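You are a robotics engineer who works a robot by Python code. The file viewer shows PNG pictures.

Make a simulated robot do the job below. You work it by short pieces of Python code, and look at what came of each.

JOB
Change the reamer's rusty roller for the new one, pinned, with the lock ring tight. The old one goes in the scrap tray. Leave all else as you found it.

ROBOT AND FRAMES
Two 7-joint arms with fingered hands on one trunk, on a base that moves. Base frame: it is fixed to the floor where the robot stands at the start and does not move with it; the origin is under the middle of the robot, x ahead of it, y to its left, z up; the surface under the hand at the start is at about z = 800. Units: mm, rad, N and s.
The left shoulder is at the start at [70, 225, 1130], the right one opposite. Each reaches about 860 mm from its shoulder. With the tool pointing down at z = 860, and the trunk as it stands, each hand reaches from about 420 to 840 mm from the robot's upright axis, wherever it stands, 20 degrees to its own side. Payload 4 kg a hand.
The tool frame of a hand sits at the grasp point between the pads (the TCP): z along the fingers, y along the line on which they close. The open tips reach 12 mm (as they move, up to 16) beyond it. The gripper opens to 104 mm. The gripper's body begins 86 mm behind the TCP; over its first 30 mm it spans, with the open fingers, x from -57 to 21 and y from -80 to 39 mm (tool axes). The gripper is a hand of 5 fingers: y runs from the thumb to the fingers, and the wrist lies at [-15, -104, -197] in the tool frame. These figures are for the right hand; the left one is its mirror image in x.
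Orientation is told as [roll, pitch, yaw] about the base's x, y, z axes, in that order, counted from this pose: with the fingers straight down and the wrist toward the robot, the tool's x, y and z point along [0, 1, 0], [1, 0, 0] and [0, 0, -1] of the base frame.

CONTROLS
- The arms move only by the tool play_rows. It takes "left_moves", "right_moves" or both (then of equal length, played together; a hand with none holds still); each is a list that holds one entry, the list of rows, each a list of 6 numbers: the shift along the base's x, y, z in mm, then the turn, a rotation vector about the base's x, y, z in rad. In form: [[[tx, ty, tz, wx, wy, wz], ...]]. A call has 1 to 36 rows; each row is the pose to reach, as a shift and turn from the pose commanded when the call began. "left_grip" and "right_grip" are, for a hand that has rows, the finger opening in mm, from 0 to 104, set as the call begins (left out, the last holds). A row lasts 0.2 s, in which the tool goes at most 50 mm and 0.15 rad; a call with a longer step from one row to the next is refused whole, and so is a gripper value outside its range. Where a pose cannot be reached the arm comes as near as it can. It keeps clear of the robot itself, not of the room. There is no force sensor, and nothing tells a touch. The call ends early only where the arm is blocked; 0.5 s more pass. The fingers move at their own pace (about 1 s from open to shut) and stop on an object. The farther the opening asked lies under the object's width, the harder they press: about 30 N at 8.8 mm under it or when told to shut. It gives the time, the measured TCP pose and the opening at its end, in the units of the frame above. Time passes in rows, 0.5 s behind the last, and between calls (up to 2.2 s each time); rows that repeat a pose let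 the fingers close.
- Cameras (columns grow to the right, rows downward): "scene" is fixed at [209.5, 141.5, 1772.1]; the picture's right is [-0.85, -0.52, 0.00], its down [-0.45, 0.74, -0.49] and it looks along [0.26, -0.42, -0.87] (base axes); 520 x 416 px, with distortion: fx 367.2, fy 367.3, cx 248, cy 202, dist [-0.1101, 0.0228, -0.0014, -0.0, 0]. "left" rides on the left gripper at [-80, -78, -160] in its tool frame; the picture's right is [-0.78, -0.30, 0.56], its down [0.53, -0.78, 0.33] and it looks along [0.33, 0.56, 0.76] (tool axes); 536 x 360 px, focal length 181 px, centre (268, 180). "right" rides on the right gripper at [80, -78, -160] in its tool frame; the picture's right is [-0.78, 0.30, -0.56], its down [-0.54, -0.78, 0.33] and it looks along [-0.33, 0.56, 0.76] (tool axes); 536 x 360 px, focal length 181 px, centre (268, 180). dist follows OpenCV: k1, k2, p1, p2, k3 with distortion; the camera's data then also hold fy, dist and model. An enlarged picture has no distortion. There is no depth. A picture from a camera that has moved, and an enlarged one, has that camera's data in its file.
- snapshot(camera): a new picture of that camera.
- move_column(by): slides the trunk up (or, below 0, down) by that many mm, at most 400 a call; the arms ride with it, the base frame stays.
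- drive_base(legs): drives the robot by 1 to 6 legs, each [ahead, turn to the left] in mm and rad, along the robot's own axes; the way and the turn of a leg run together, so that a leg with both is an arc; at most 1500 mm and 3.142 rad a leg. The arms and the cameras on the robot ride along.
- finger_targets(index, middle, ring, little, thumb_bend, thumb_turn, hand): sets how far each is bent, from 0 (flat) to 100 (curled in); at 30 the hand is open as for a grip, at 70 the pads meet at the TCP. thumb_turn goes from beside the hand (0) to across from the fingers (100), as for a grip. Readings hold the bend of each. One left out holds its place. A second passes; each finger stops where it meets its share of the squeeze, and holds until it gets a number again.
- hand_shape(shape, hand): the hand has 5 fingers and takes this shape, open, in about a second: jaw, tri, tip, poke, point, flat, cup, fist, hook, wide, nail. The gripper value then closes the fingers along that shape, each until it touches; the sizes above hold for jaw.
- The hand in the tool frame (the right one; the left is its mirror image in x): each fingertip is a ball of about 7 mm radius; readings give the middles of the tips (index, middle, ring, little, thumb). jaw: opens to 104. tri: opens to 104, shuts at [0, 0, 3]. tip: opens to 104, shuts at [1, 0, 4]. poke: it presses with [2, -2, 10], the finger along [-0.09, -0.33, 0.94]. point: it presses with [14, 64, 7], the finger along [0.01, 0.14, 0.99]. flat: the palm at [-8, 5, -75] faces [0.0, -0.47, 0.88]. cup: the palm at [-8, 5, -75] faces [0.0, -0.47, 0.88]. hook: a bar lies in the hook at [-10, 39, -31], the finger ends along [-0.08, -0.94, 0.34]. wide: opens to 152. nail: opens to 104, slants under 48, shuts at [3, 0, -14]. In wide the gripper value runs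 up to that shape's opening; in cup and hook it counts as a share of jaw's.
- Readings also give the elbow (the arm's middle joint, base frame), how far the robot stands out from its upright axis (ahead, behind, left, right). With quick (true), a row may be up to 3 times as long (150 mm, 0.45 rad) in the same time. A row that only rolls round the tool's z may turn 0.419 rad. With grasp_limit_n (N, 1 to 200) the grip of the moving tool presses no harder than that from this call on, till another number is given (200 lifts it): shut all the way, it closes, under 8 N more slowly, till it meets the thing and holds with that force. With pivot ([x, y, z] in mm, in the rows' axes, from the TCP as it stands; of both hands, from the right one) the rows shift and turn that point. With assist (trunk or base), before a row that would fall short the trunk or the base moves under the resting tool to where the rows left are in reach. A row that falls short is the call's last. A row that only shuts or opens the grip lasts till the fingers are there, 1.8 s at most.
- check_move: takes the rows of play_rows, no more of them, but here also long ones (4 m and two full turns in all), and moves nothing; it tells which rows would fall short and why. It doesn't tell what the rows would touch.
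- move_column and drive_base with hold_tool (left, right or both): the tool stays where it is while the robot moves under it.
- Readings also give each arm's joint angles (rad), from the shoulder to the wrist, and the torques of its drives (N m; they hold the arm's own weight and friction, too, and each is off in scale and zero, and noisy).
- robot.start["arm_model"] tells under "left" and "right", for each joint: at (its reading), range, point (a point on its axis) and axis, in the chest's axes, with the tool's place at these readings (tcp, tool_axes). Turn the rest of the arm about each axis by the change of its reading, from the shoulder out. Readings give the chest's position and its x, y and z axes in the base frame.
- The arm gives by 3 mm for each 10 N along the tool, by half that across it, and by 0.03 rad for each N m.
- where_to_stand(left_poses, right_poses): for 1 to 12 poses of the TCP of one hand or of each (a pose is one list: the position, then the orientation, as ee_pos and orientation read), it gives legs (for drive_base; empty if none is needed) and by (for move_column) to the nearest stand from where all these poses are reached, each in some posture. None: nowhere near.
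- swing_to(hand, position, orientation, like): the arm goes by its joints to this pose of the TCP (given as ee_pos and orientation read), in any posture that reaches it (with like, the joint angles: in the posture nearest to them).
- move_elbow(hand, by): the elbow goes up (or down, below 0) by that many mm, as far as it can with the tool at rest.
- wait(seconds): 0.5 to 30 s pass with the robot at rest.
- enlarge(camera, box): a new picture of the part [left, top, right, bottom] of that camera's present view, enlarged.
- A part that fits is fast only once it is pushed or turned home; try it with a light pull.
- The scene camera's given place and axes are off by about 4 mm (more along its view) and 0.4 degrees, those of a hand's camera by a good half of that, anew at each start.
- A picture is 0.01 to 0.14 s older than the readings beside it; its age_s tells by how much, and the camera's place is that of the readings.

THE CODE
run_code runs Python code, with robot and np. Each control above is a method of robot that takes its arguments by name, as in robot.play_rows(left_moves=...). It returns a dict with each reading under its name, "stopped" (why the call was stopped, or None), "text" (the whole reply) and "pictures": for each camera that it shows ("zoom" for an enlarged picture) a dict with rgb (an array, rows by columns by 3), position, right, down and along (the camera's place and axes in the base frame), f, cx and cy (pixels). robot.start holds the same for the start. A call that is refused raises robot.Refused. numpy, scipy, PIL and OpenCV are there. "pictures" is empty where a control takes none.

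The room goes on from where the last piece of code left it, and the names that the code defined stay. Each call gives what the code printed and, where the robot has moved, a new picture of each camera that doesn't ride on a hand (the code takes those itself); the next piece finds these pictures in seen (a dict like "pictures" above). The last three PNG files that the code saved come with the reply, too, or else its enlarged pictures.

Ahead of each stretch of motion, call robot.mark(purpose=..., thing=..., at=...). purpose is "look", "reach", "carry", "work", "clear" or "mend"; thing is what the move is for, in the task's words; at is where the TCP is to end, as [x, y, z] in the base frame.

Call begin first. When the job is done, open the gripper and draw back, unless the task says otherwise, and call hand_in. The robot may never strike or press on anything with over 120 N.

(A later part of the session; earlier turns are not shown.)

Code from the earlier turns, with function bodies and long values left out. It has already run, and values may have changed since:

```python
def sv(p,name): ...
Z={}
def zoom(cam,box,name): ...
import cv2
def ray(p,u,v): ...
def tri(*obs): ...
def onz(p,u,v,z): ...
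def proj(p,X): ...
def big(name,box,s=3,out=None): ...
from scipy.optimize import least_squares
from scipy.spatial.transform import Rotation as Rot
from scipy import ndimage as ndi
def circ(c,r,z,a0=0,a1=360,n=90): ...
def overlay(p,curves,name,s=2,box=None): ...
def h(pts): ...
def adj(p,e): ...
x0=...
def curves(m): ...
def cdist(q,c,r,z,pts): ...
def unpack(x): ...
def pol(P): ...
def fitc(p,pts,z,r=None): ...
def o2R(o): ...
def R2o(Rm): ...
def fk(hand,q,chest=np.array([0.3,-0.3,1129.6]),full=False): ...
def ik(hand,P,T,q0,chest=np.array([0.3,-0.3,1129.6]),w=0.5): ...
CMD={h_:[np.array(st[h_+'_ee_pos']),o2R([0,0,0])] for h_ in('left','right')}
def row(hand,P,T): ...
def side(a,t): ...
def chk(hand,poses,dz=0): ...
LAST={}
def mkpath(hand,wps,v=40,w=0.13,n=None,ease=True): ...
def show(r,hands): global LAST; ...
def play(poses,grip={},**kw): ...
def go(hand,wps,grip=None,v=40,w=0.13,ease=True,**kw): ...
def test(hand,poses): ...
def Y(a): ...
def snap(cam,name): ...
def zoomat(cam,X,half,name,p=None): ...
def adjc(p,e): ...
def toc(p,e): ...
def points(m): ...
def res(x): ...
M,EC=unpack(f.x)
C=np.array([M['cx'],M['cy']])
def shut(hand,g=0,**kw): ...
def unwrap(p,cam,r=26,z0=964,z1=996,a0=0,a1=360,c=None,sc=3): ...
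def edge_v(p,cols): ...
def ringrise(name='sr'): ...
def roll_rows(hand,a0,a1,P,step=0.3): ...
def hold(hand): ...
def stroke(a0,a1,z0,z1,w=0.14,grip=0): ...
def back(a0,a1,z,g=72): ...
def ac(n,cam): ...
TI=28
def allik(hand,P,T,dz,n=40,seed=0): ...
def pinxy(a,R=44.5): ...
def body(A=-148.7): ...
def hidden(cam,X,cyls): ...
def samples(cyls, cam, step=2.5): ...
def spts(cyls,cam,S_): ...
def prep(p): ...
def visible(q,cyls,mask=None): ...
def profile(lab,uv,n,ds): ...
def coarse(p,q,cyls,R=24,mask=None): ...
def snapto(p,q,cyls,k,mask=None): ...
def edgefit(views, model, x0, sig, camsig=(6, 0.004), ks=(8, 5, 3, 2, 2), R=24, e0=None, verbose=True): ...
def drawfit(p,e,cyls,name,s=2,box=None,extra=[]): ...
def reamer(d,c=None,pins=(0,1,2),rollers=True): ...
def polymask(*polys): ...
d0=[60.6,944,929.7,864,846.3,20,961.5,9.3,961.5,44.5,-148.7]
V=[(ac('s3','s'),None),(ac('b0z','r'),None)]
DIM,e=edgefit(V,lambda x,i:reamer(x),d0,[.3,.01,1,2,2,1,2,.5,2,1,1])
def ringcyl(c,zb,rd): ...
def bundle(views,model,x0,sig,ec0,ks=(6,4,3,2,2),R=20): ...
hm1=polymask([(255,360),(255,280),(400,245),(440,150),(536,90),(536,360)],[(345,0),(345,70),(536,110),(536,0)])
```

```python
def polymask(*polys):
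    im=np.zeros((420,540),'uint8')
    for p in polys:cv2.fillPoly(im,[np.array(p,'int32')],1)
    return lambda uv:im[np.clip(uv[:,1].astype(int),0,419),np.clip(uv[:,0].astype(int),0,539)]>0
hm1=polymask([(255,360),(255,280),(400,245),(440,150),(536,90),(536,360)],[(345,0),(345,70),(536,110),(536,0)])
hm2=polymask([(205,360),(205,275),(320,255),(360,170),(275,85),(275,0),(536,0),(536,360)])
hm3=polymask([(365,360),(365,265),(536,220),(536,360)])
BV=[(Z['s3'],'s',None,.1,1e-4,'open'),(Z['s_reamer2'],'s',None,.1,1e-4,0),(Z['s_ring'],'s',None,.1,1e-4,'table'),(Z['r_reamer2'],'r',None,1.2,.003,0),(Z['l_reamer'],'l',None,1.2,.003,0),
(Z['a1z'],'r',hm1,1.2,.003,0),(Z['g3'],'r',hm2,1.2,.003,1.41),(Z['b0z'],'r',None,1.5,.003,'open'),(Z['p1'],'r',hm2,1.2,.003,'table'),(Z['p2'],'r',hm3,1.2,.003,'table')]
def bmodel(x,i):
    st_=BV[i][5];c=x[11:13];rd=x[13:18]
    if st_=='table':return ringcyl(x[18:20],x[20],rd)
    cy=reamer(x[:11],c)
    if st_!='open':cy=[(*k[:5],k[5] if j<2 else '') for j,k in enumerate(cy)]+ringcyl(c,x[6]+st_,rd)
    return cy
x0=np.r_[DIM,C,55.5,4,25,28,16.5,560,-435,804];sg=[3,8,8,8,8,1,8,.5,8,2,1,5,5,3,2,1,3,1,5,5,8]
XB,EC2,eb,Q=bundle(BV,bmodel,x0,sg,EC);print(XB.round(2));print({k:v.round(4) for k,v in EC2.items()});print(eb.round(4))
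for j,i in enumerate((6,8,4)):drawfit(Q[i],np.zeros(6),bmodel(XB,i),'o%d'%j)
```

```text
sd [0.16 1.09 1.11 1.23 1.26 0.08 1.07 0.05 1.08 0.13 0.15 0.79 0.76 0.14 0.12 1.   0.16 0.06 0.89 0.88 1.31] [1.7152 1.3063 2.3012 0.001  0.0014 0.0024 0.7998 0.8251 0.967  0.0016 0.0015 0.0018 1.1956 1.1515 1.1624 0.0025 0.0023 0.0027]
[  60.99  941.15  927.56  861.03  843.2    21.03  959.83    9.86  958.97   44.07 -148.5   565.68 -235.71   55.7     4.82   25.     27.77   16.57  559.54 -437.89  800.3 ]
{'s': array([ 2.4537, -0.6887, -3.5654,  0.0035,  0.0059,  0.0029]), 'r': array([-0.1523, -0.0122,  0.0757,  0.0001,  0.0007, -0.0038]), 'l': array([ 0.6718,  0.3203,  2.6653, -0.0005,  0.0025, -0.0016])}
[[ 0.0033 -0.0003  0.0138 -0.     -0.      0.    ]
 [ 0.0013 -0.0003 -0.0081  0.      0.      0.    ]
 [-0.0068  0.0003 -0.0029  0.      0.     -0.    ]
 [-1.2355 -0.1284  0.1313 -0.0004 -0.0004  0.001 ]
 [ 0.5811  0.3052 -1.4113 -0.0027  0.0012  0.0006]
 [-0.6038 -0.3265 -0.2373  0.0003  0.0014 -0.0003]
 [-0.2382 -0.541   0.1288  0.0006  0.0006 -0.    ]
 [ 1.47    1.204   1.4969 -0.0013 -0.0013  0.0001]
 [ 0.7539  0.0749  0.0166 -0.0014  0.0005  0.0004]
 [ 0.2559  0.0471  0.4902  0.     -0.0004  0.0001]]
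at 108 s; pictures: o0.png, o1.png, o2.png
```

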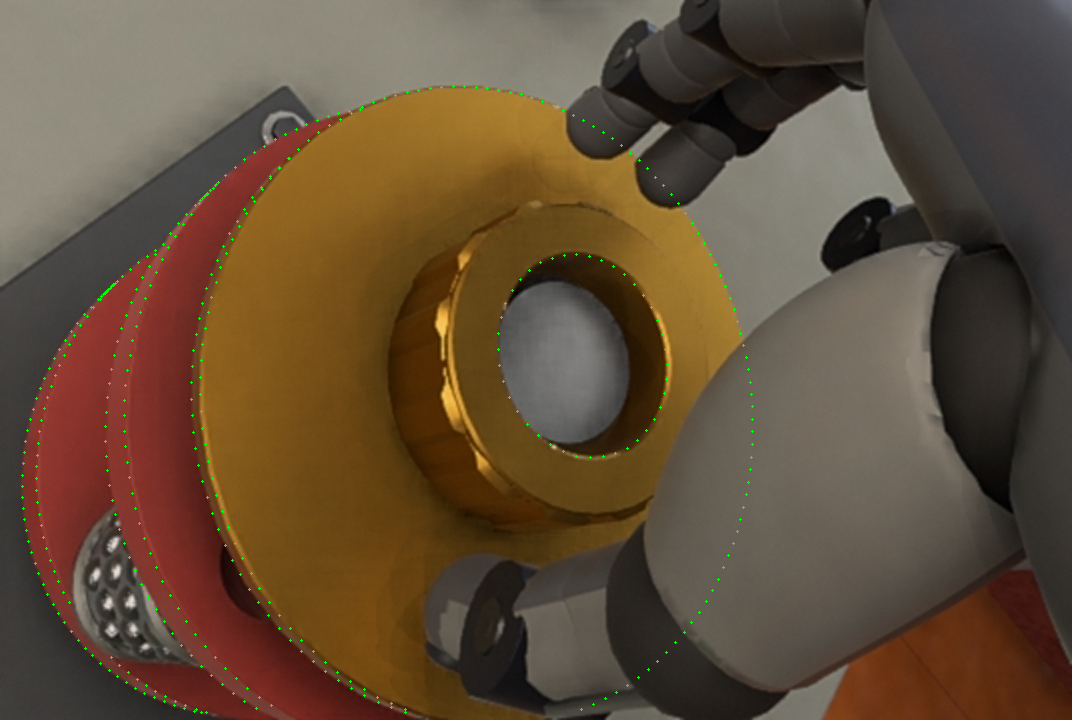

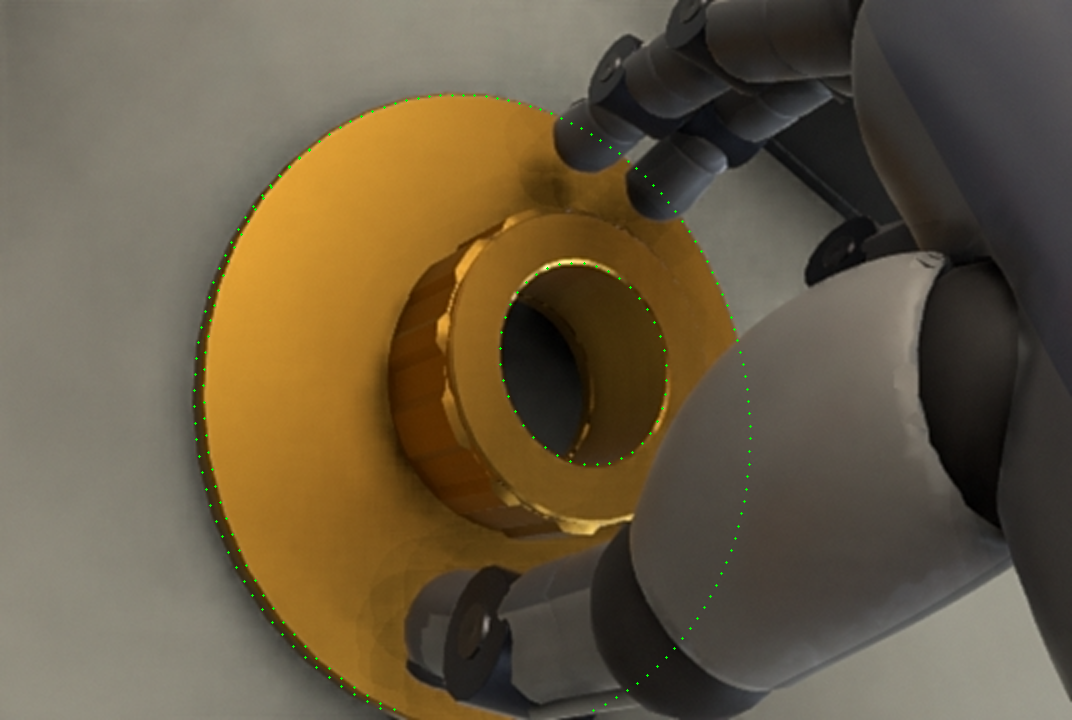

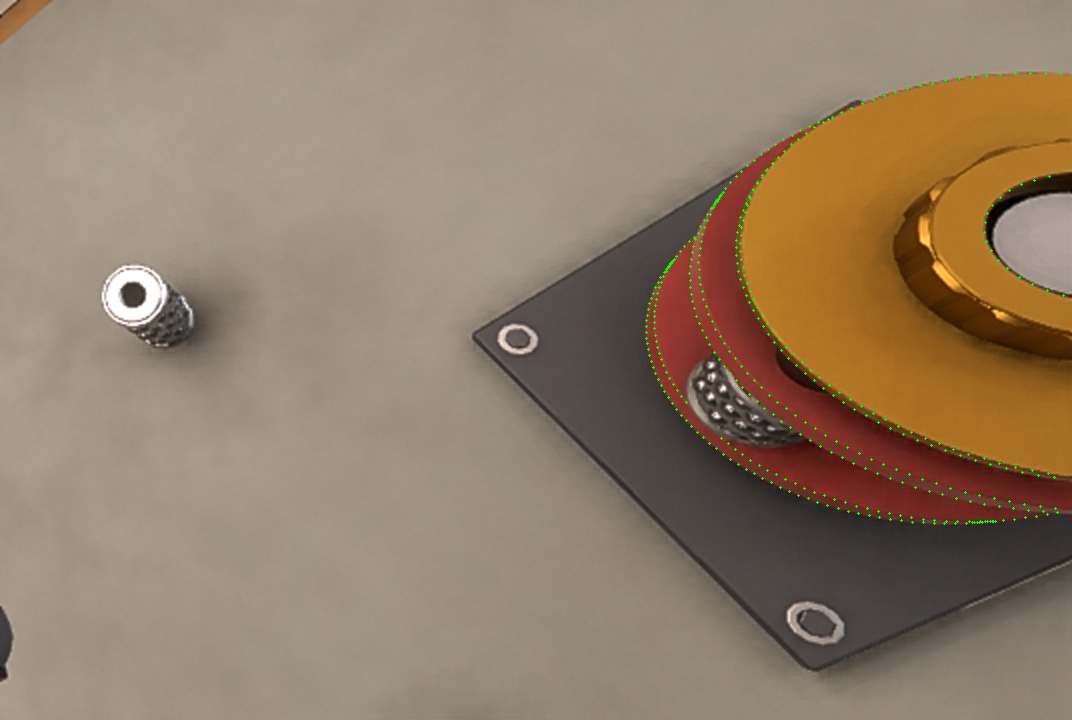

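```python
EC=EC2;DIM=XB[:11];C=XB[11:13].copy();RD=XB[13:18];RING=XB[18:21].copy()
AZ=DIM[10]+180;u_=np.array([np.cos(np.radians(AZ)),np.sin(np.radians(AZ)),0]);PIN=C-DIM[9]*u_[:2];print(PIN)
YL=np.radians(AZ-90)
CMD['left'][0]=CMD['left'][0]+[0,0.6,0]
robot.mark(purpose='reach',thing='pin of the rusty roller',at=[*map(float,PIN.round(1)),955])
pp=mkpath('left',[([560,-190,1130],Y(-0.75)),([*PIN,1030],Y(YL)),([*PIN,992],Y(YL))]);t=test('left',pp);print(t)
if t.startswith('every'):
    robot.hand_shape(shape='tri',hand='left')
    play({'left':pp},{'left':46})
    snap('left','c0');zoomat('left',[*(PIN+C)/2,945],90,'c0z');zoomat('right',[*PIN,955],75,'c0r')
```

```text
[ 528.1119781  -258.73830849]
every row is in reach
t 112.1 stopped: None
left [ 529.6 -261.8  989.7] [0.001, 0.0, -1.022] err [ 1.5 -3.1 -2.3] [ 0.001 -0.001 -0.001] gap 46.2 
  q [1.396, -0.239, -1.574, 1.04, 1.204, -0.901, 0.337] tau [15.5, -1.97, 5.02, 1.78, -0.17, 0.88, 0.43] elbow [380.4, 129.1, 1208.9] 
  tips [[-7.7, 30.5, 3.7], [9.6, 30.6, 3.1], [25.4, -7.2, -55.3], [37.6, -7.9, -62.3], [0.4, -31.5, 3.2]]
c0z 2.98 times; it has an f, cx and cy of its own (360, 536, 3)
c0r 3.57 times; it has an f, cx and cy of its own (360, 536, 3)
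at 112 s; pictures: scene, c0.png, c0z.png, c0r.png
```

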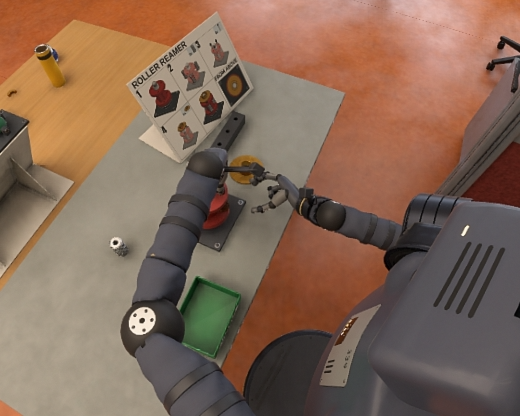

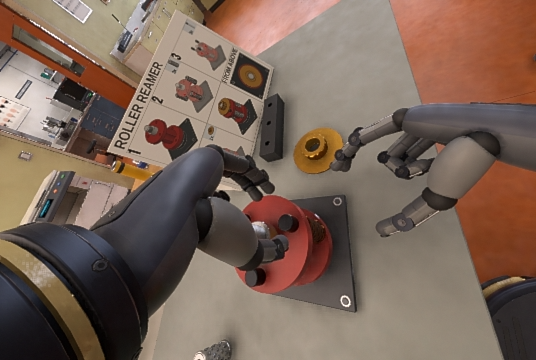

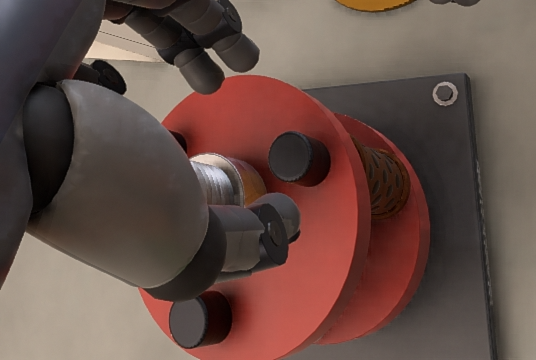

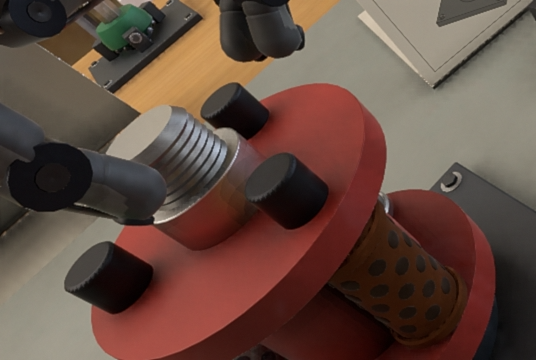

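```python
def locate(name,cam,mask=None,R=20,cyl=None,**kw):
    p=ac(name,cam);cy=cyl or reamer(DIM)
    _,e=edgefit([(p,mask)],lambda x,i:cy,[0.],[1.],R=R,**kw);return p,e[0]
def truetool(r,hand,p,e):
    P=np.array(r[hand+'_ee_pos']);T=o2R(r[hand+'_orientation']);Rm=Rot.from_rotvec(e[3:]).as_matrix()
    return p['position']+e[:3]+Rm@(P-p['position']),Rm@T
mL=polymask([(0,0),(265,0),(265,80),(190,120),(215,190),(305,190),(305,270),(220,290),(150,305),(0,240)])
pl,el=locate('c0z','l',mL);Pl,Tl=truetool(LAST,'left',pl,el);print(el.round(4),Pl.round(1),(Pl-CMD['left'][0]).round(1))
mR=polymask([(0,110),(100,145),(172,165),(172,230),(0,230)])
pr,er=locate('c0r','r',mR);print(er.round(4))
tips=[Pl+Tl@np.array(t) for t in np.array(LAST['left_fingertips'])[[0,1,4]]]
def sph(c,r,q):
    d=c-q['position'];d/=np.linalg.norm(d);a=np.cross(d,[0,0,1]);a/=np.linalg.norm(a);b=np.cross(d,a);t=np.linspace(0,6.28,40)[:,None];return c+r*(a*np.cos(t)+b*np.sin(t))
drawfit(pl,el,reamer(DIM),'o1',extra=[sph(t,7,pl) for t in tips]);drawfit(pr,er,reamer(DIM),'o2',extra=[sph(t,7,pr) for t in tips])
```

```text
n 395 med res 0.19 sd x [1.] sd cam [0.3  0.36 0.23]
[-0.6065 -1.2997 -0.9447  0.0005  0.0016  0.0014] [ 528.8 -262.9  988.6] [ 0.7 -4.1 -3.4]
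n 447 med res 0.24 sd x [1.] sd cam [0.21 0.4  0.28]
[ 1.4526  1.2692  1.691  -0.0008 -0.0006 -0.0006]
at 112 s; pictures: o1.png, o2.png
```

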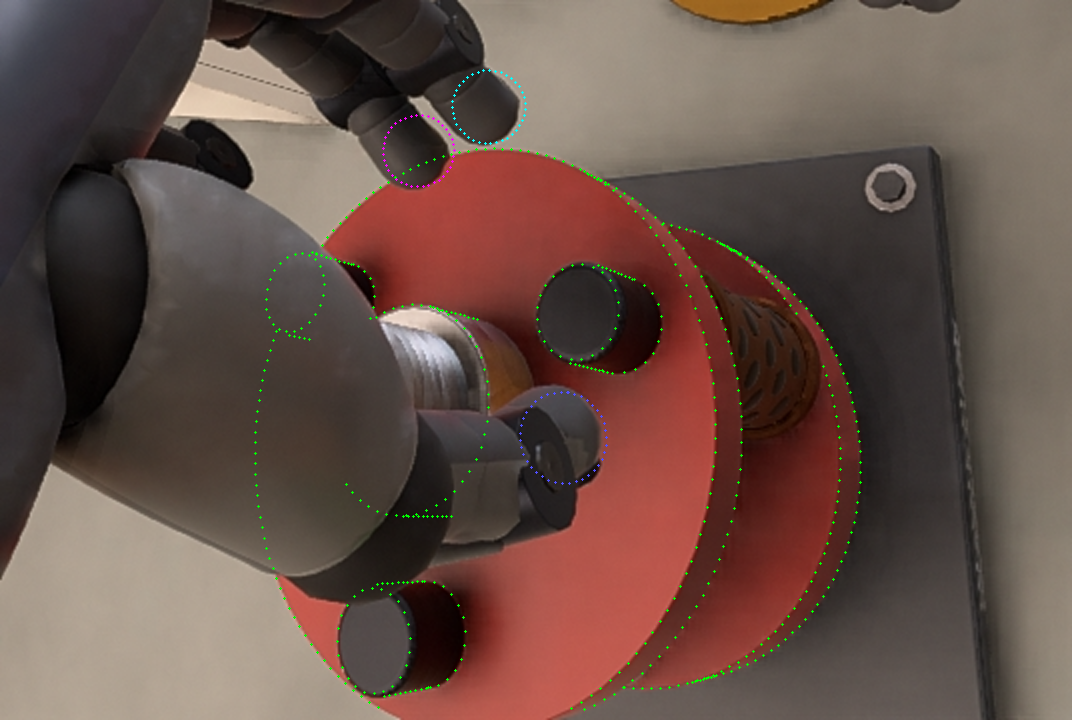

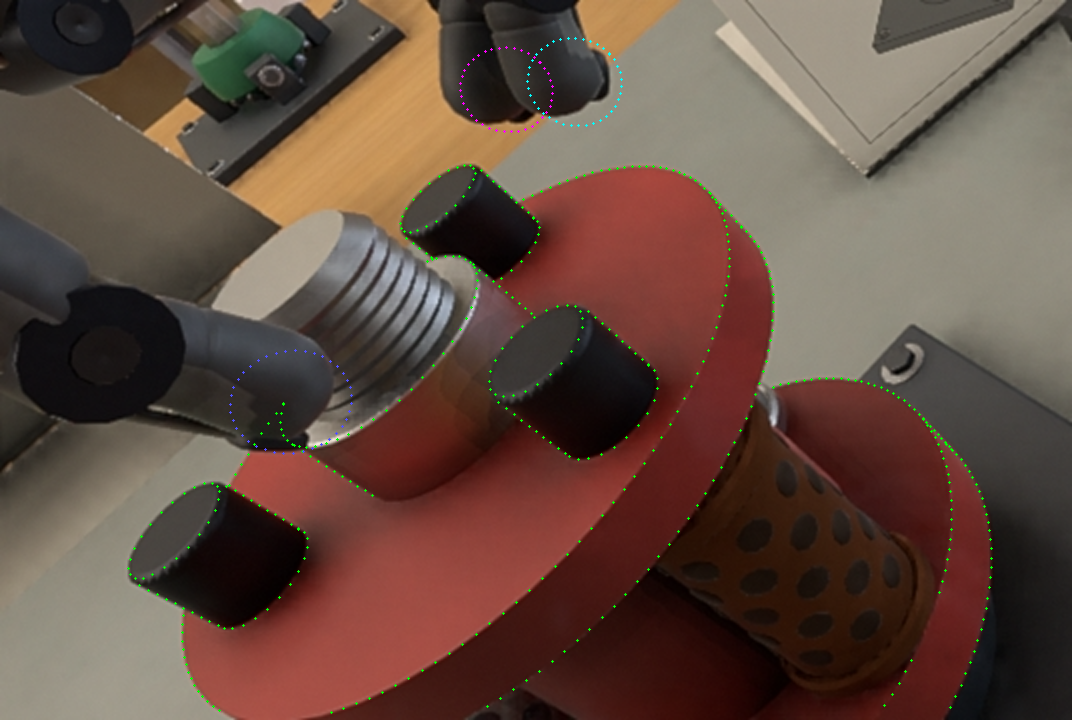

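```python
ql,qr=adj(pl,el),adj(pr,er);TT=[]
for a,b,t in zip(h([(484,108),(414,153),(557,430)]),h([(556,73),(486,80),(282,383)]),tips):
    X,d=tri((ql,*a),(qr,*b));TT.append(X);print(X,d,(X-t).round(1))
mid=((TT[0]+TT[1])/2+TT[2])/2;print('grip middle',mid,'vs pin',mid[:2]-PIN,'in tool',Y(YL).T@(mid-[*PIN,mid[2]]))
```

```text
[ 536.6 -291.6  988.3] [0.1, 0.1] [-1.6  1.3  3.5]
[ 550.7 -282.6  989.5] [0.2, 0.2] [-2.3  1.3  4.1]
[ 512.3 -236.9  988.3] [0.2, 0.2] [-0.3 -1.1  2.9]
grip middle [ 527.975 -262.     988.6  ] vs pin [-0.1369781  -3.26169151] in tool [-1.82125272  2.70932335  0.        ]
at 112 s; pictures: none, as the robot has not moved
```

```python
OL=np.array([0.1,3.0,0])
go('left',[(np.r_[PIN,972]+OL,Y(YL)),(np.r_[PIN,954.5]+OL,Y(YL))],v=15)
zoomat('left',[*(PIN+C)/2,945],90,'c1z');zoomat('right',[*PIN,950],75,'c1r')
mL=polymask([(0,0),(300,0),(300,120),(230,150),(230,195),(330,195),(330,290),(150,330),(0,260)])
pl,el=locate('c1z','l',mL);Pl,Tl=truetool(LAST,'left',pl,el);print(el.round(4),Pl.round(1),(Pl-CMD['left'][0]).round(1))
mR=polymask([(0,0),(370,0),(370,130),(250,140),(260,290),(0,330)])
pr,er=locate('c1r','r',mR);print(er.round(4))
tips=[Pl+Tl@np.array(t) for t in np.array(LAST['left_fingertips'])[[0,1,4]]]
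drawfit(pl,el,reamer(DIM),'o1',extra=[sph(t,7,pl) for t in tips]);drawfit(pr,er,reamer(DIM),'o2',extra=[sph(t,7,pr) for t in tips])
```

```text
t 113.1 stopped: None
left [ 527.3 -255.4  954.3] [0.001, 0.002, -1.021] err [-0.9  0.3 -0.2] [ 0.002  0.    -0.   ] gap 46.2 
  q [1.332, -0.23, -1.602, 1.026, 1.159, -0.852, 0.335] tau [15.13, -2.82, 5.04, 2.05, -0.15, 0.94, 0.42] elbow [377.0, 130.4, 1187.2] 
  tips [[-7.7, 30.5, 3.7], [9.6, 30.6, 3.1], [25.4, -7.2, -55.3], [37.6, -7.9, -62.3], [0.4, -31.5, 3.2]]
c1z 2.98 times; it has an f, cx and cy of its own (360, 536, 3)
c1r 3.57 times; it has an f, cx and cy of its own (360, 536, 3)
n 289 med res 0.23 sd x [1.] sd cam [0.29 0.37 0.23]
[-1.5048 -1.7101 -0.8747  0.0009  0.0013  0.001 ] [ 525.6 -256.9  953.3] [-2.6 -1.1 -1.2]
n 241 med res 0.22 sd x [1.] sd cam [0.41 0.54 0.32]
[ 1.0319  1.2327  1.6305  0.0004 -0.0014 -0.002 ]
at 113 s; pictures: scene, c1r.png, o1.png, o2.png
```

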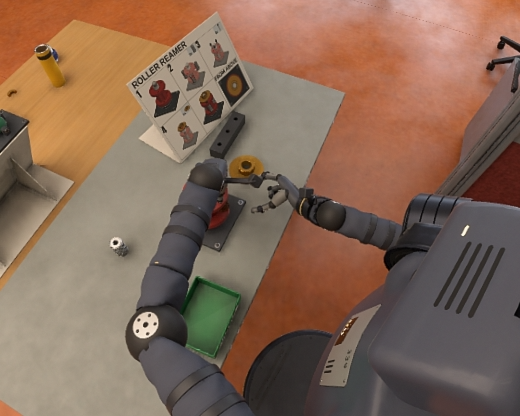

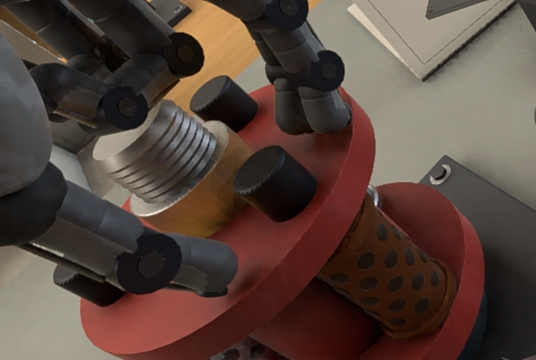

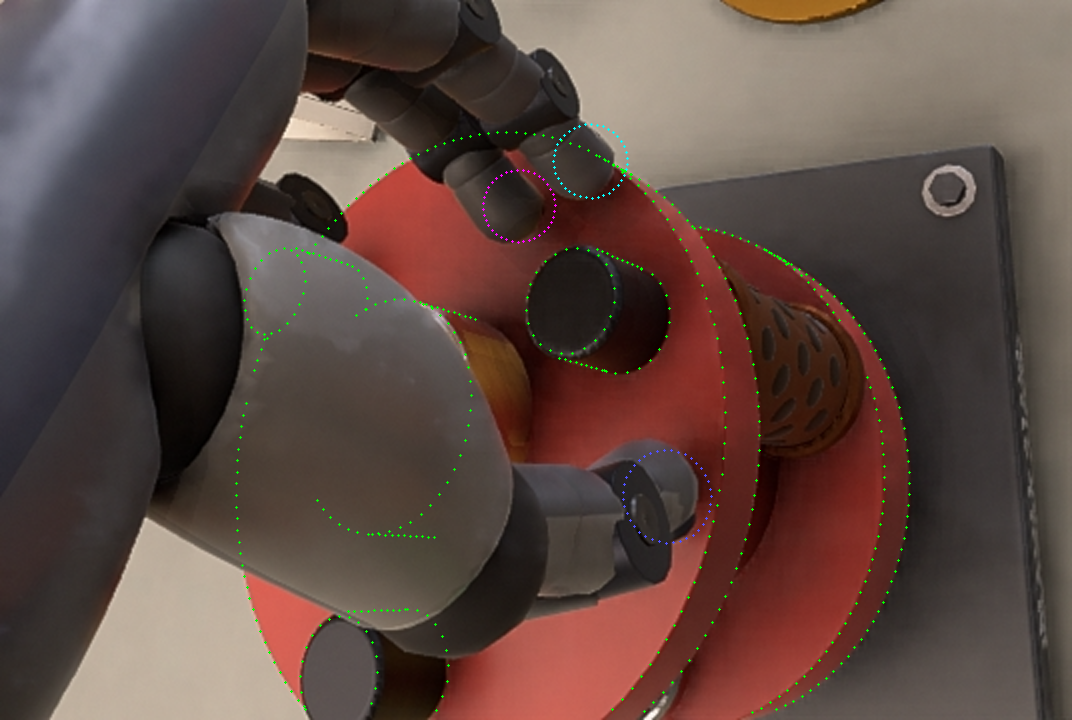

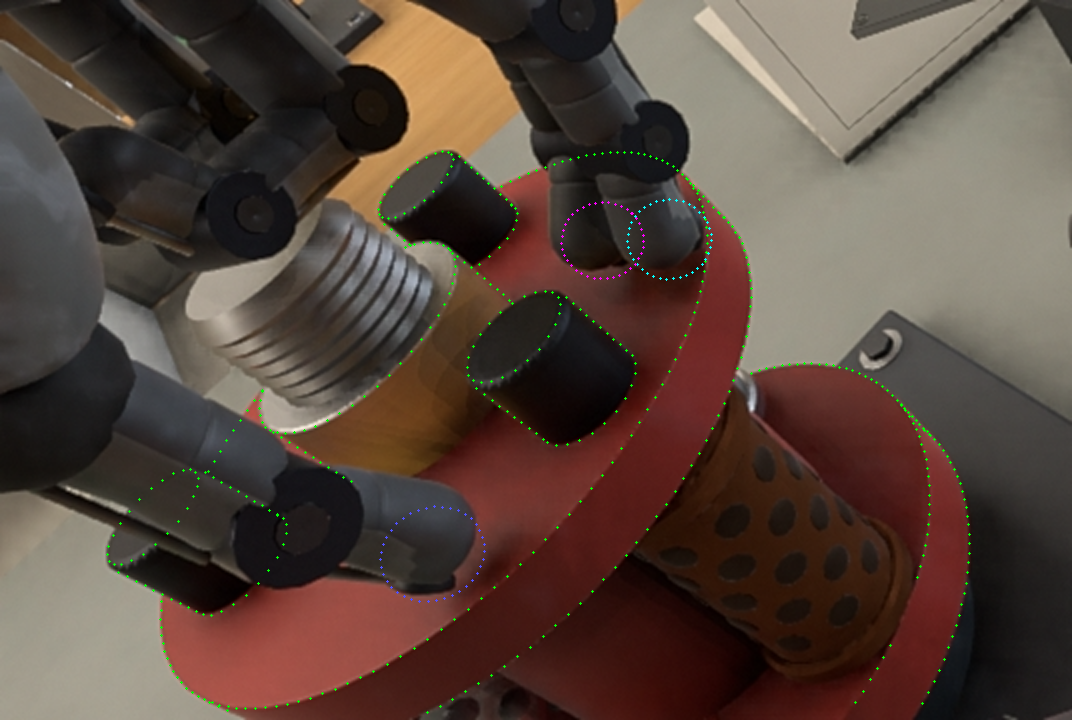

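```python
ql,qr=adj(pl,el),adj(pr,er);TT=[]
for a,b,t in zip(h([(581,163),(510,208),(654,485)]),h([(656,229),(590,232),(428,530)]),tips):
    X,d=tri((ql,*a),(qr,*b));TT.append(X);print(X,d,(X-t).round(1),Y(YL).T@(X-[*PIN,951]))
mid=((TT[0]+TT[1])/2+TT[2])/2;print('grip middle',mid,'vs pin',mid[:2]-PIN,'in tool',Y(YL).T@(mid-[*PIN,mid[2]]))
```

```text
[ 535.3 -286.1  952.2] [0.5, 0.5] [0.3 0.8 2.7] [-8.16995317 27.08471315 -1.2       ]
[ 550.  -277.1  952.6] [0.4, 0.4] [0.2 0.8 2.5] [ 9.06634367 27.09314729 -1.6       ]
[ 510.7 -231.5  952.9] [0.4, 0.4] [ 1.2 -1.7  2.7] [ -0.61142432 -32.32226154  -1.9       ]
grip middle [ 526.675 -256.55   952.65 ] vs pin [-1.4369781   2.18830849] in tool [-0.08161453 -2.61666566  0.        ]
at 113 s; pictures: none, as the robot has not moved
```

```python
PL=CMD['left'][0]+Y(YL)@[0,1.5,1.3]
play({'left':[(PL,Y(YL))]*5},{'left':0},grasp_limit_n=20)
zoomat('left',[*PIN,950],50,'c2z');zoomat('right',[*PIN,950],60,'c2r')
```

```text
t 114.6 stopped: None
left [ 529.7 -256.6  953.3] [0.001, 0.0, -1.021] err [0.7 0.4 0.1] [ 0.001 -0.001 -0.   ] gap 17.7 
  q [1.33, -0.236, -1.602, 1.018, 1.159, -0.848, 0.33] tau [15.74, -2.5, 4.81, 2.02, -0.04, 0.77, 0.36] elbow [378.2, 128.5, 1189.5] 
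  tips [[-8.1, 14.5, 4.5], [8.7, 15.1, 3.8], [25.4, -7.2, -55.3], [37.6, -7.9, -62.3], [-0.3, -16.9, 3.4]]
c2z 5.36 times; it has an f, cx and cy of its own (360, 536, 3)
c2r 4.45 times; it has an f, cx and cy of its own (360, 536, 3)
at 115 s; pictures: scene, c2z.png, c2r.png
```

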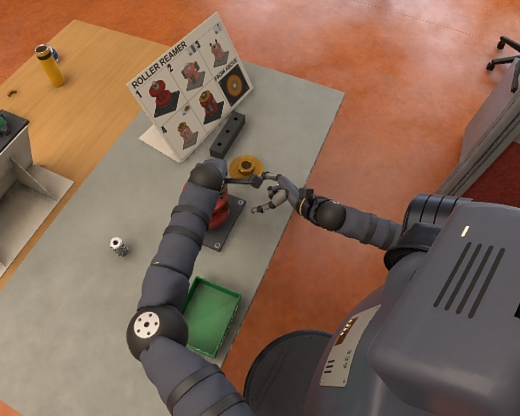

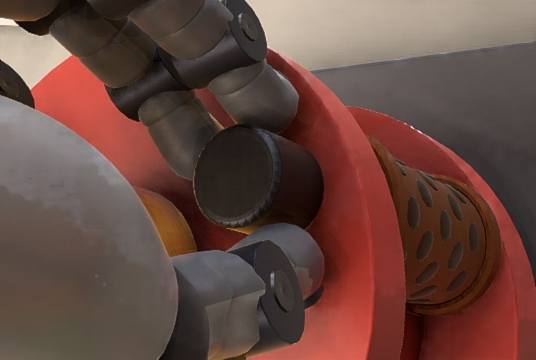

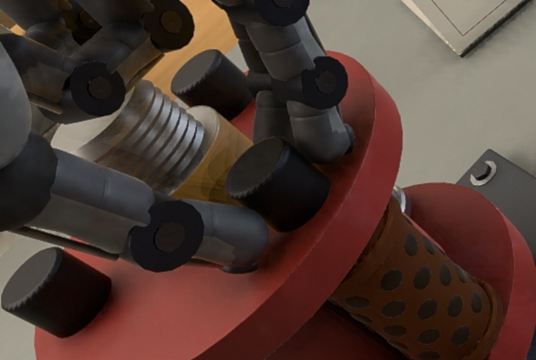

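```python
robot.mark(purpose='work',thing='pin of the rusty roller',at=[*map(float,PL[:2].round(1)),1065])
play({'left':[(PL+[0,0,z],Y(YL)) for z in(2,5,9,14,20,27,35)]})
zoomat('left',[*PIN,975],60,'c3z');zoomat('right',[*PIN,955],75,'c3r')
```

```text
t 116.5 stopped: None
left [ 529.5 -256.6  986.1] [0.001, 0.0, -1.021] err [ 0.5  0.4 -2.1] [ 0.001 -0.001 -0.   ] gap 11.3 
  q [1.379, -0.229, -1.562, 1.052, 1.18, -0.906, 0.337] tau [16.47, -2.78, 6.23, 1.98, 0.11, 1.08, 0.37] elbow [382.8, 130.3, 1202.7] 
  tips [[-9.2, 12.4, 4.3], [8.7, 11.0, 2.9], [24.8, -6.6, -64.7], [36.9, -6.4, -70.0], [-0.7, -13.8, 2.7]]
c3z 4.47 times; it has an f, cx and cy of its own (360, 536, 3)
c3r 3.57 times; it has an f, cx and cy of its own (360, 536, 3)
at 116 s; pictures: scene, c3z.png, c3r.png
```

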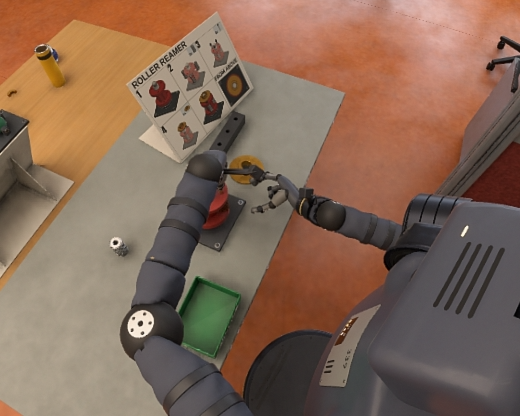

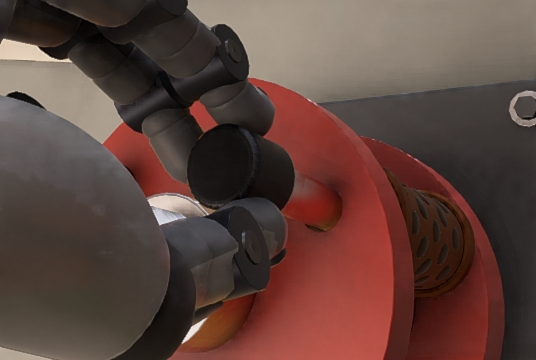

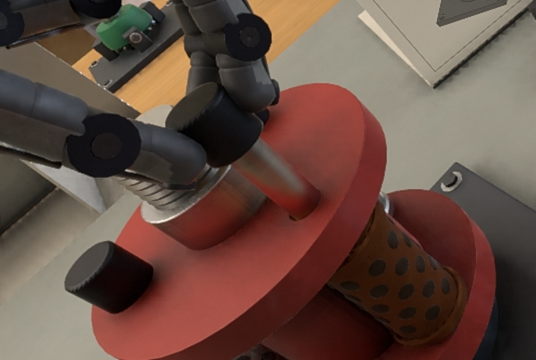

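```python
play({'left':[(PL+[0,0,z],Y(YL)) for z in(42,54,66,78,90,100,108,112)]})
zoomat('left',[*PIN,990],80,'c4z');zoomat('right',[*PIN,1000],105,'c4r')
```

```text
t 118.4 stopped: None
left [ 528.2 -258.  1064.7] [0.001, 0.0, -1.021] err [-0.8 -1.  -0.5] [ 0.001 -0.001 -0.   ] gap 11.2 
  q [1.504, -0.22, -1.475, 1.094, 1.26, -1.023, 0.337] tau [16.62, -1.08, 5.8, 0.94, -0.05, 0.85, 0.35] elbow [389.2, 134.3, 1240.3] 
  tips [[-9.2, 13.3, 4.4], [8.7, 11.0, 2.9], [24.4, -4.1, -66.0], [36.7, -4.8, -71.2], [-1.3, -13.0, 2.9]]
c4z 3.33 times; it has an f, cx and cy of its own (360, 536, 3)
c4r 2.55 times; it has an f, cx and cy of its own (360, 536, 3)
at 118 s; pictures: scene, c4z.png, c4r.png
```

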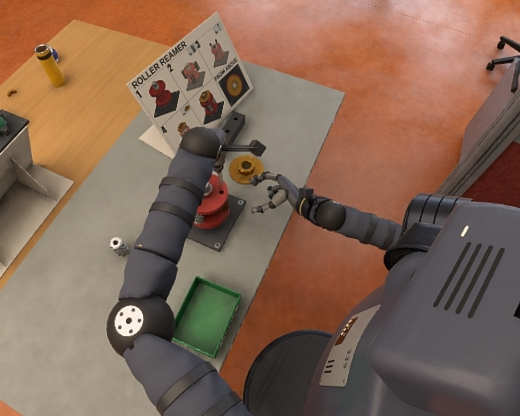

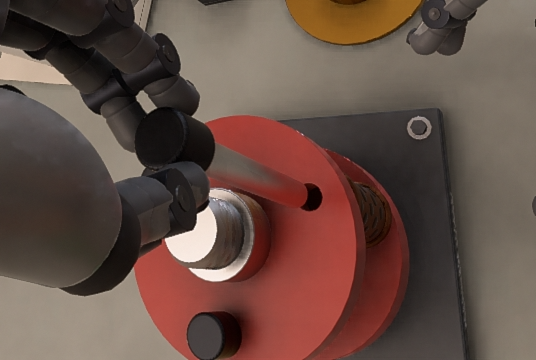

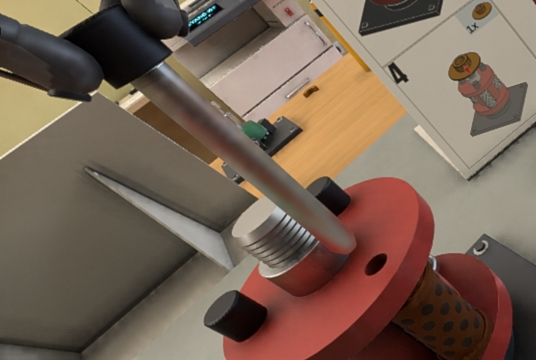

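```python
Ts=side(AZ,TI);OR=np.array([-1.3,-1.4,-0.8])
G=np.r_[PIN,894]-3*Ts[:,2]+OR
robot.mark(purpose='reach',thing='rusty roller',at=[*map(float,G.round(1))])
pp=mkpath('right',[(G-40*u_+[0,0,2],Ts),(G,Ts)],v=20);t=test('right',pp);print(t)
if t.startswith('every'):
    play({'right':pp},{'right':58})
    zoomat('right',[*PIN,905],80,'d0r');zoomat('left',[*PIN,895],50,'d0l')
```

```text
every row is in reach
t 120.0 stopped: None
right [ 524.4 -261.1  894.1] [1.08, -0.003, -1.021] err [-0.2  0.4 -0.5] [-0.004  0.    -0.   ] gap 58.0 
  q [-0.25, 0.312, -0.087, 2.005, -0.311, -0.635, 1.895] tau [3.96, 2.74, 1.98, 7.1, -0.46, 0.74, -0.18] elbow [9.0, -325.2, 951.4] 
  tips [[8.8, 36.6, 4.2], [-8.6, 36.3, 4.0], [-25.0, -7.9, -55.4], [-36.0, -8.2, -62.1], [0.0, -36.7, 2.3]]
d0r 3.33 times; it has an f, cx and cy of its own (360, 536, 3)
d0l 5.36 times; it has an f, cx and cy of its own (360, 536, 3)
at 120 s; pictures: scene, d0r.png, d0l.png
```

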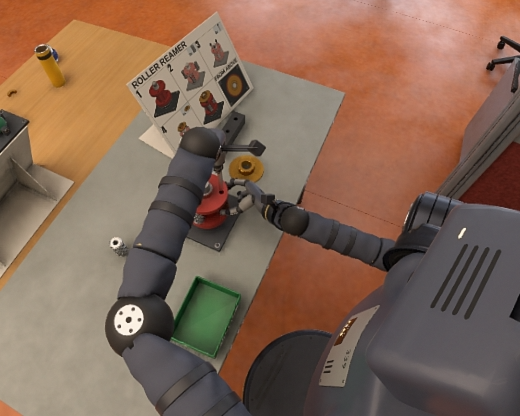

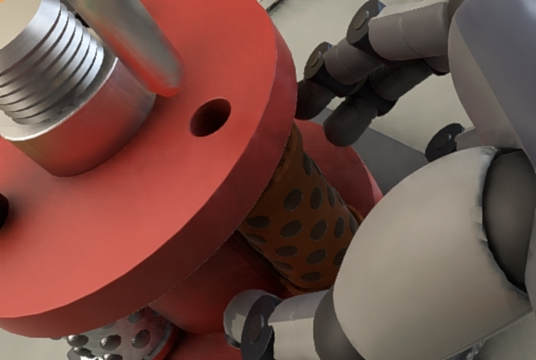

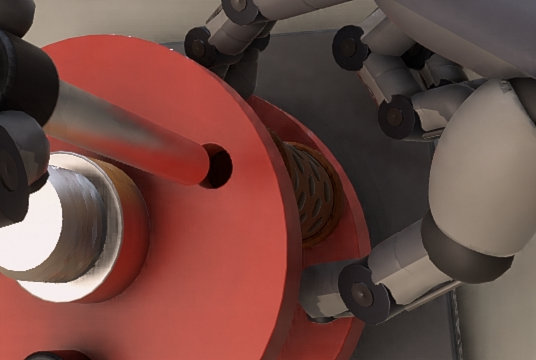

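```python
def reamer2(rollers=True):
    cy=reamer(DIM,pins=(1,2),rollers=rollers);cy.append((*PIN,6.3,DIM[1]-.3,DIM[1]+.01,'tx'));return cy
mR=polymask([(290,120),(300,0),(536,0),(536,360),(215,360),(215,285),(320,280),(365,205),(385,170)],[(80,0),(150,0),(195,90),(160,105)])
pr,er=locate('d0r','r',mR,cyl=reamer2());Pr,Tr=truetool(LAST,'right',pr,er);print(er.round(4),Pr.round(1),(Pr-CMD['right'][0]).round(1),Rot.from_matrix(Tr@Ts.T).as_rotvec().round(4))
mL=polymask([(0,0),(60,40),(215,140),(205,195),(50,140),(30,230),(0,230)],[(295,255),(536,0),(536,360),(295,330)])
pl,el=locate('d0l','l',mL,cyl=reamer2());print(el.round(4))
tips=[Pr+Tr@np.array(t) for t in np.array(LAST['right_fingertips'])[[0,1,4]]];print([ (side(AZ,0).T@(t-[*PIN,894])).round(1) for t in tips])
drawfit(pr,er,reamer2(),'o1',extra=[sph(t,7,pr) for t in tips]);drawfit(pl,el,reamer2(),'o2',extra=[sph(t,7,pl) for t in tips])
```

```text
n 197 med res 0.25 sd x [1.] sd cam [0.3  0.46 0.35]
[ 1.4081 -0.5295  1.5852 -0.0001 -0.0001 -0.0007] [ 525.8 -261.7  895.7] [ 1.3 -0.2  1.1] [-0.0037  0.0001 -0.0008]
n 227 med res 0.25 sd x [1.] sd cam [0.46 0.56 0.41]
[-0.6605 -0.4364  0.2719 -0.0007 -0.0002  0.0022]
[array([ 7.6, 37.9,  4.3]), array([-7.7, 37.7, -4.1]), array([  0.5, -35.3,  -1.5])]
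at 120 s; pictures: o1.png, o2.png
```

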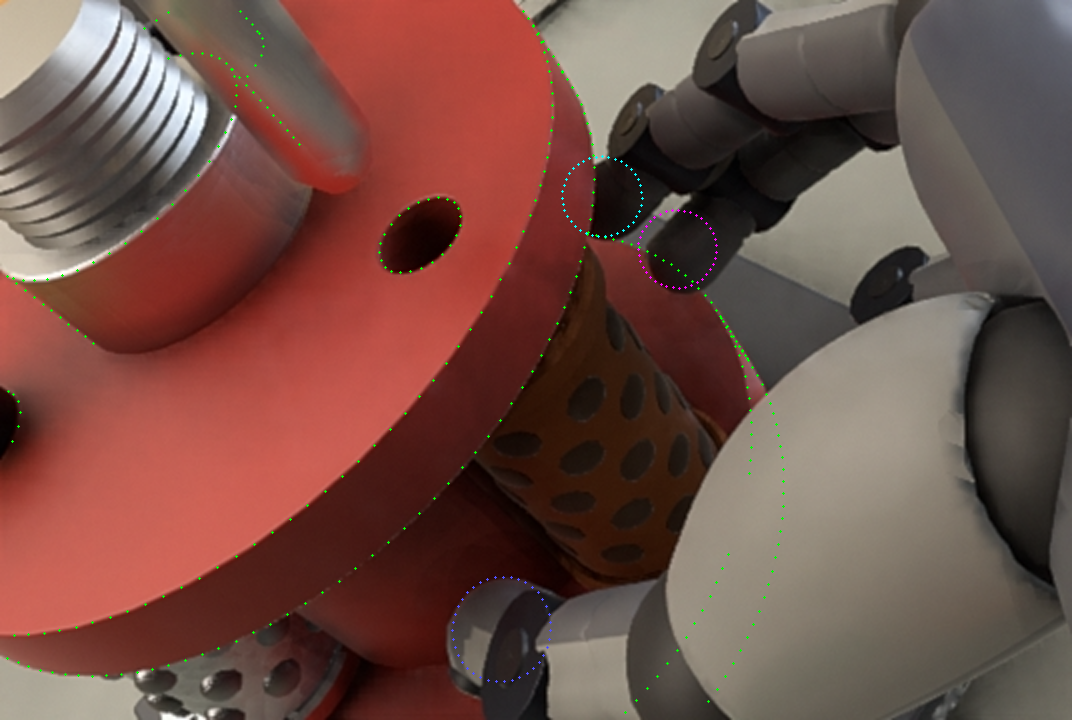

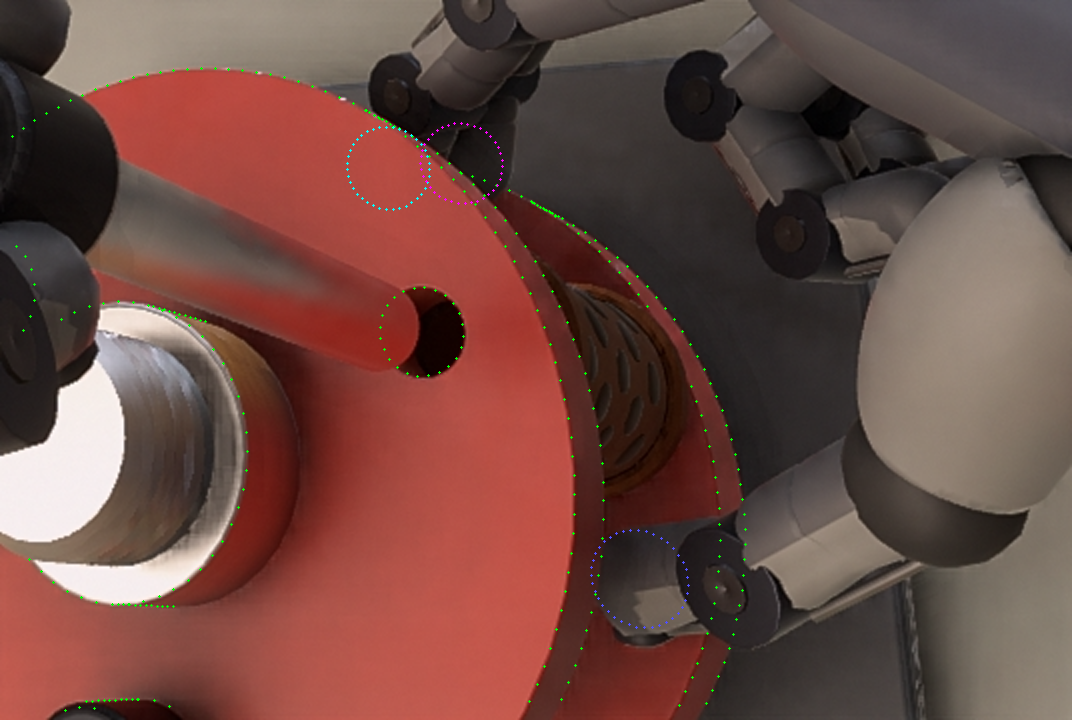

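```python
zoomat('left',[*PIN,875],45,'d0l2')
G=CMD['right'][0]-1.0*Ts[:,1]
play({'right':[(G,Ts)]*8},{'right':0},grasp_limit_n=15)
zoomat('right',[*PIN,905],80,'d1r');zoomat('left',[*PIN,875],45,'d1l')
```

```text
d0l2 5.96 times; it has an f, cx and cy of its own (360, 536, 3)
t 122.1 stopped: None
right [ 524.8 -260.8  893.9] [1.08, -0.003, -1.021] err [ 0.8 -0.1 -0.7] [-0.004  0.    -0.   ] gap 27.5 
  q [-0.25, 0.312, -0.087, 2.005, -0.311, -0.635, 1.895] tau [4.88, 3.36, 2.24, 7.43, -0.53, 0.87, -0.11] elbow [9.0, -323.8, 949.4] 
  tips [[8.9, 20.8, 4.3], [-9.3, 20.7, 4.1], [-25.1, -7.1, -60.3], [-36.1, -7.6, -66.6], [1.1, -24.1, 2.8]]
d1r 3.35 times; it has an f, cx and cy of its own (360, 536, 3)
d1l 5.96 times; it has an f, cx and cy of its own (360, 536, 3)
at 122 s; pictures: scene, d0l2.png, d1r.png, d1l.png
```

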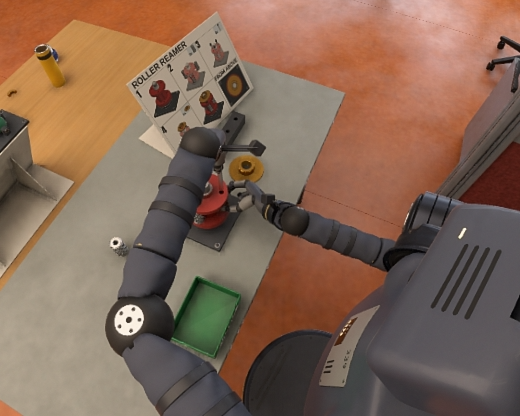

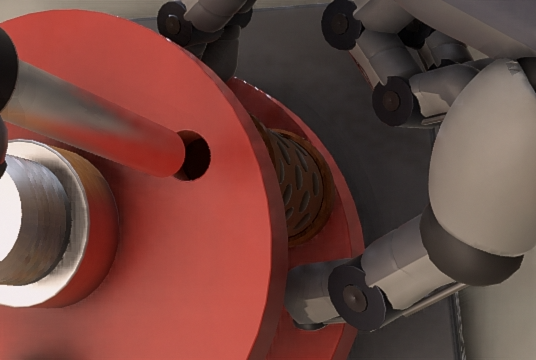

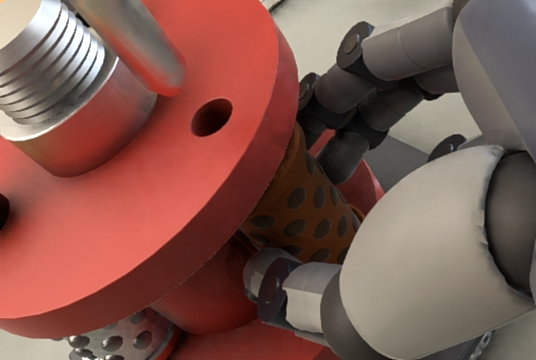

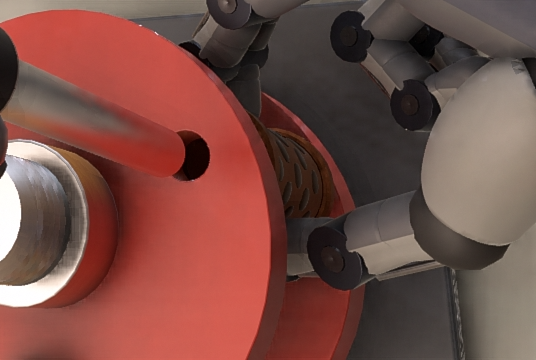

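```python
robot.mark(purpose='carry',thing='rusty roller',at=[415,10,835])
GR=G.copy()
play({'right':[(G-d*u_+[0,0,z],Ts) for d,z in((1,1.5),(5,2),(13,2),(25,2),(40,2),(54,2),(62,2))]})
zoomat('right',np.r_[PIN,895]-30*u_,95,'d2r');zoomat('left',np.r_[PIN,895]-40*u_,50,'d2l');snap('right','d2')
```

```text
t 123.9 stopped: None
right [ 471.1 -293.1  898. ] [1.079, -0.003, -1.019] err [-0.1 -0.   1.4] [-0.004  0.001  0.002] gap 27.0 
  q [-0.449, 0.38, 0.012, 2.115, -0.276, -0.56, 1.936] tau [3.11, 3.54, 3.4, 8.52, -0.73, 1.4, 0.04] elbow [-45.0, -348.7, 975.2] 
  tips [[8.9, 20.8, 4.3], [-8.0, 19.7, 3.9], [-25.8, -3.4, -65.1], [-36.7, -5.2, -70.3], [1.1, -24.1, 2.8]]
d2r 2.81 times; it has an f, cx and cy of its own (360, 536, 3)
d2l 5.36 times; it has an f, cx and cy of its own (360, 536, 3)
at 124 s; pictures: scene, d2r.png, d2l.png, d2.png
```

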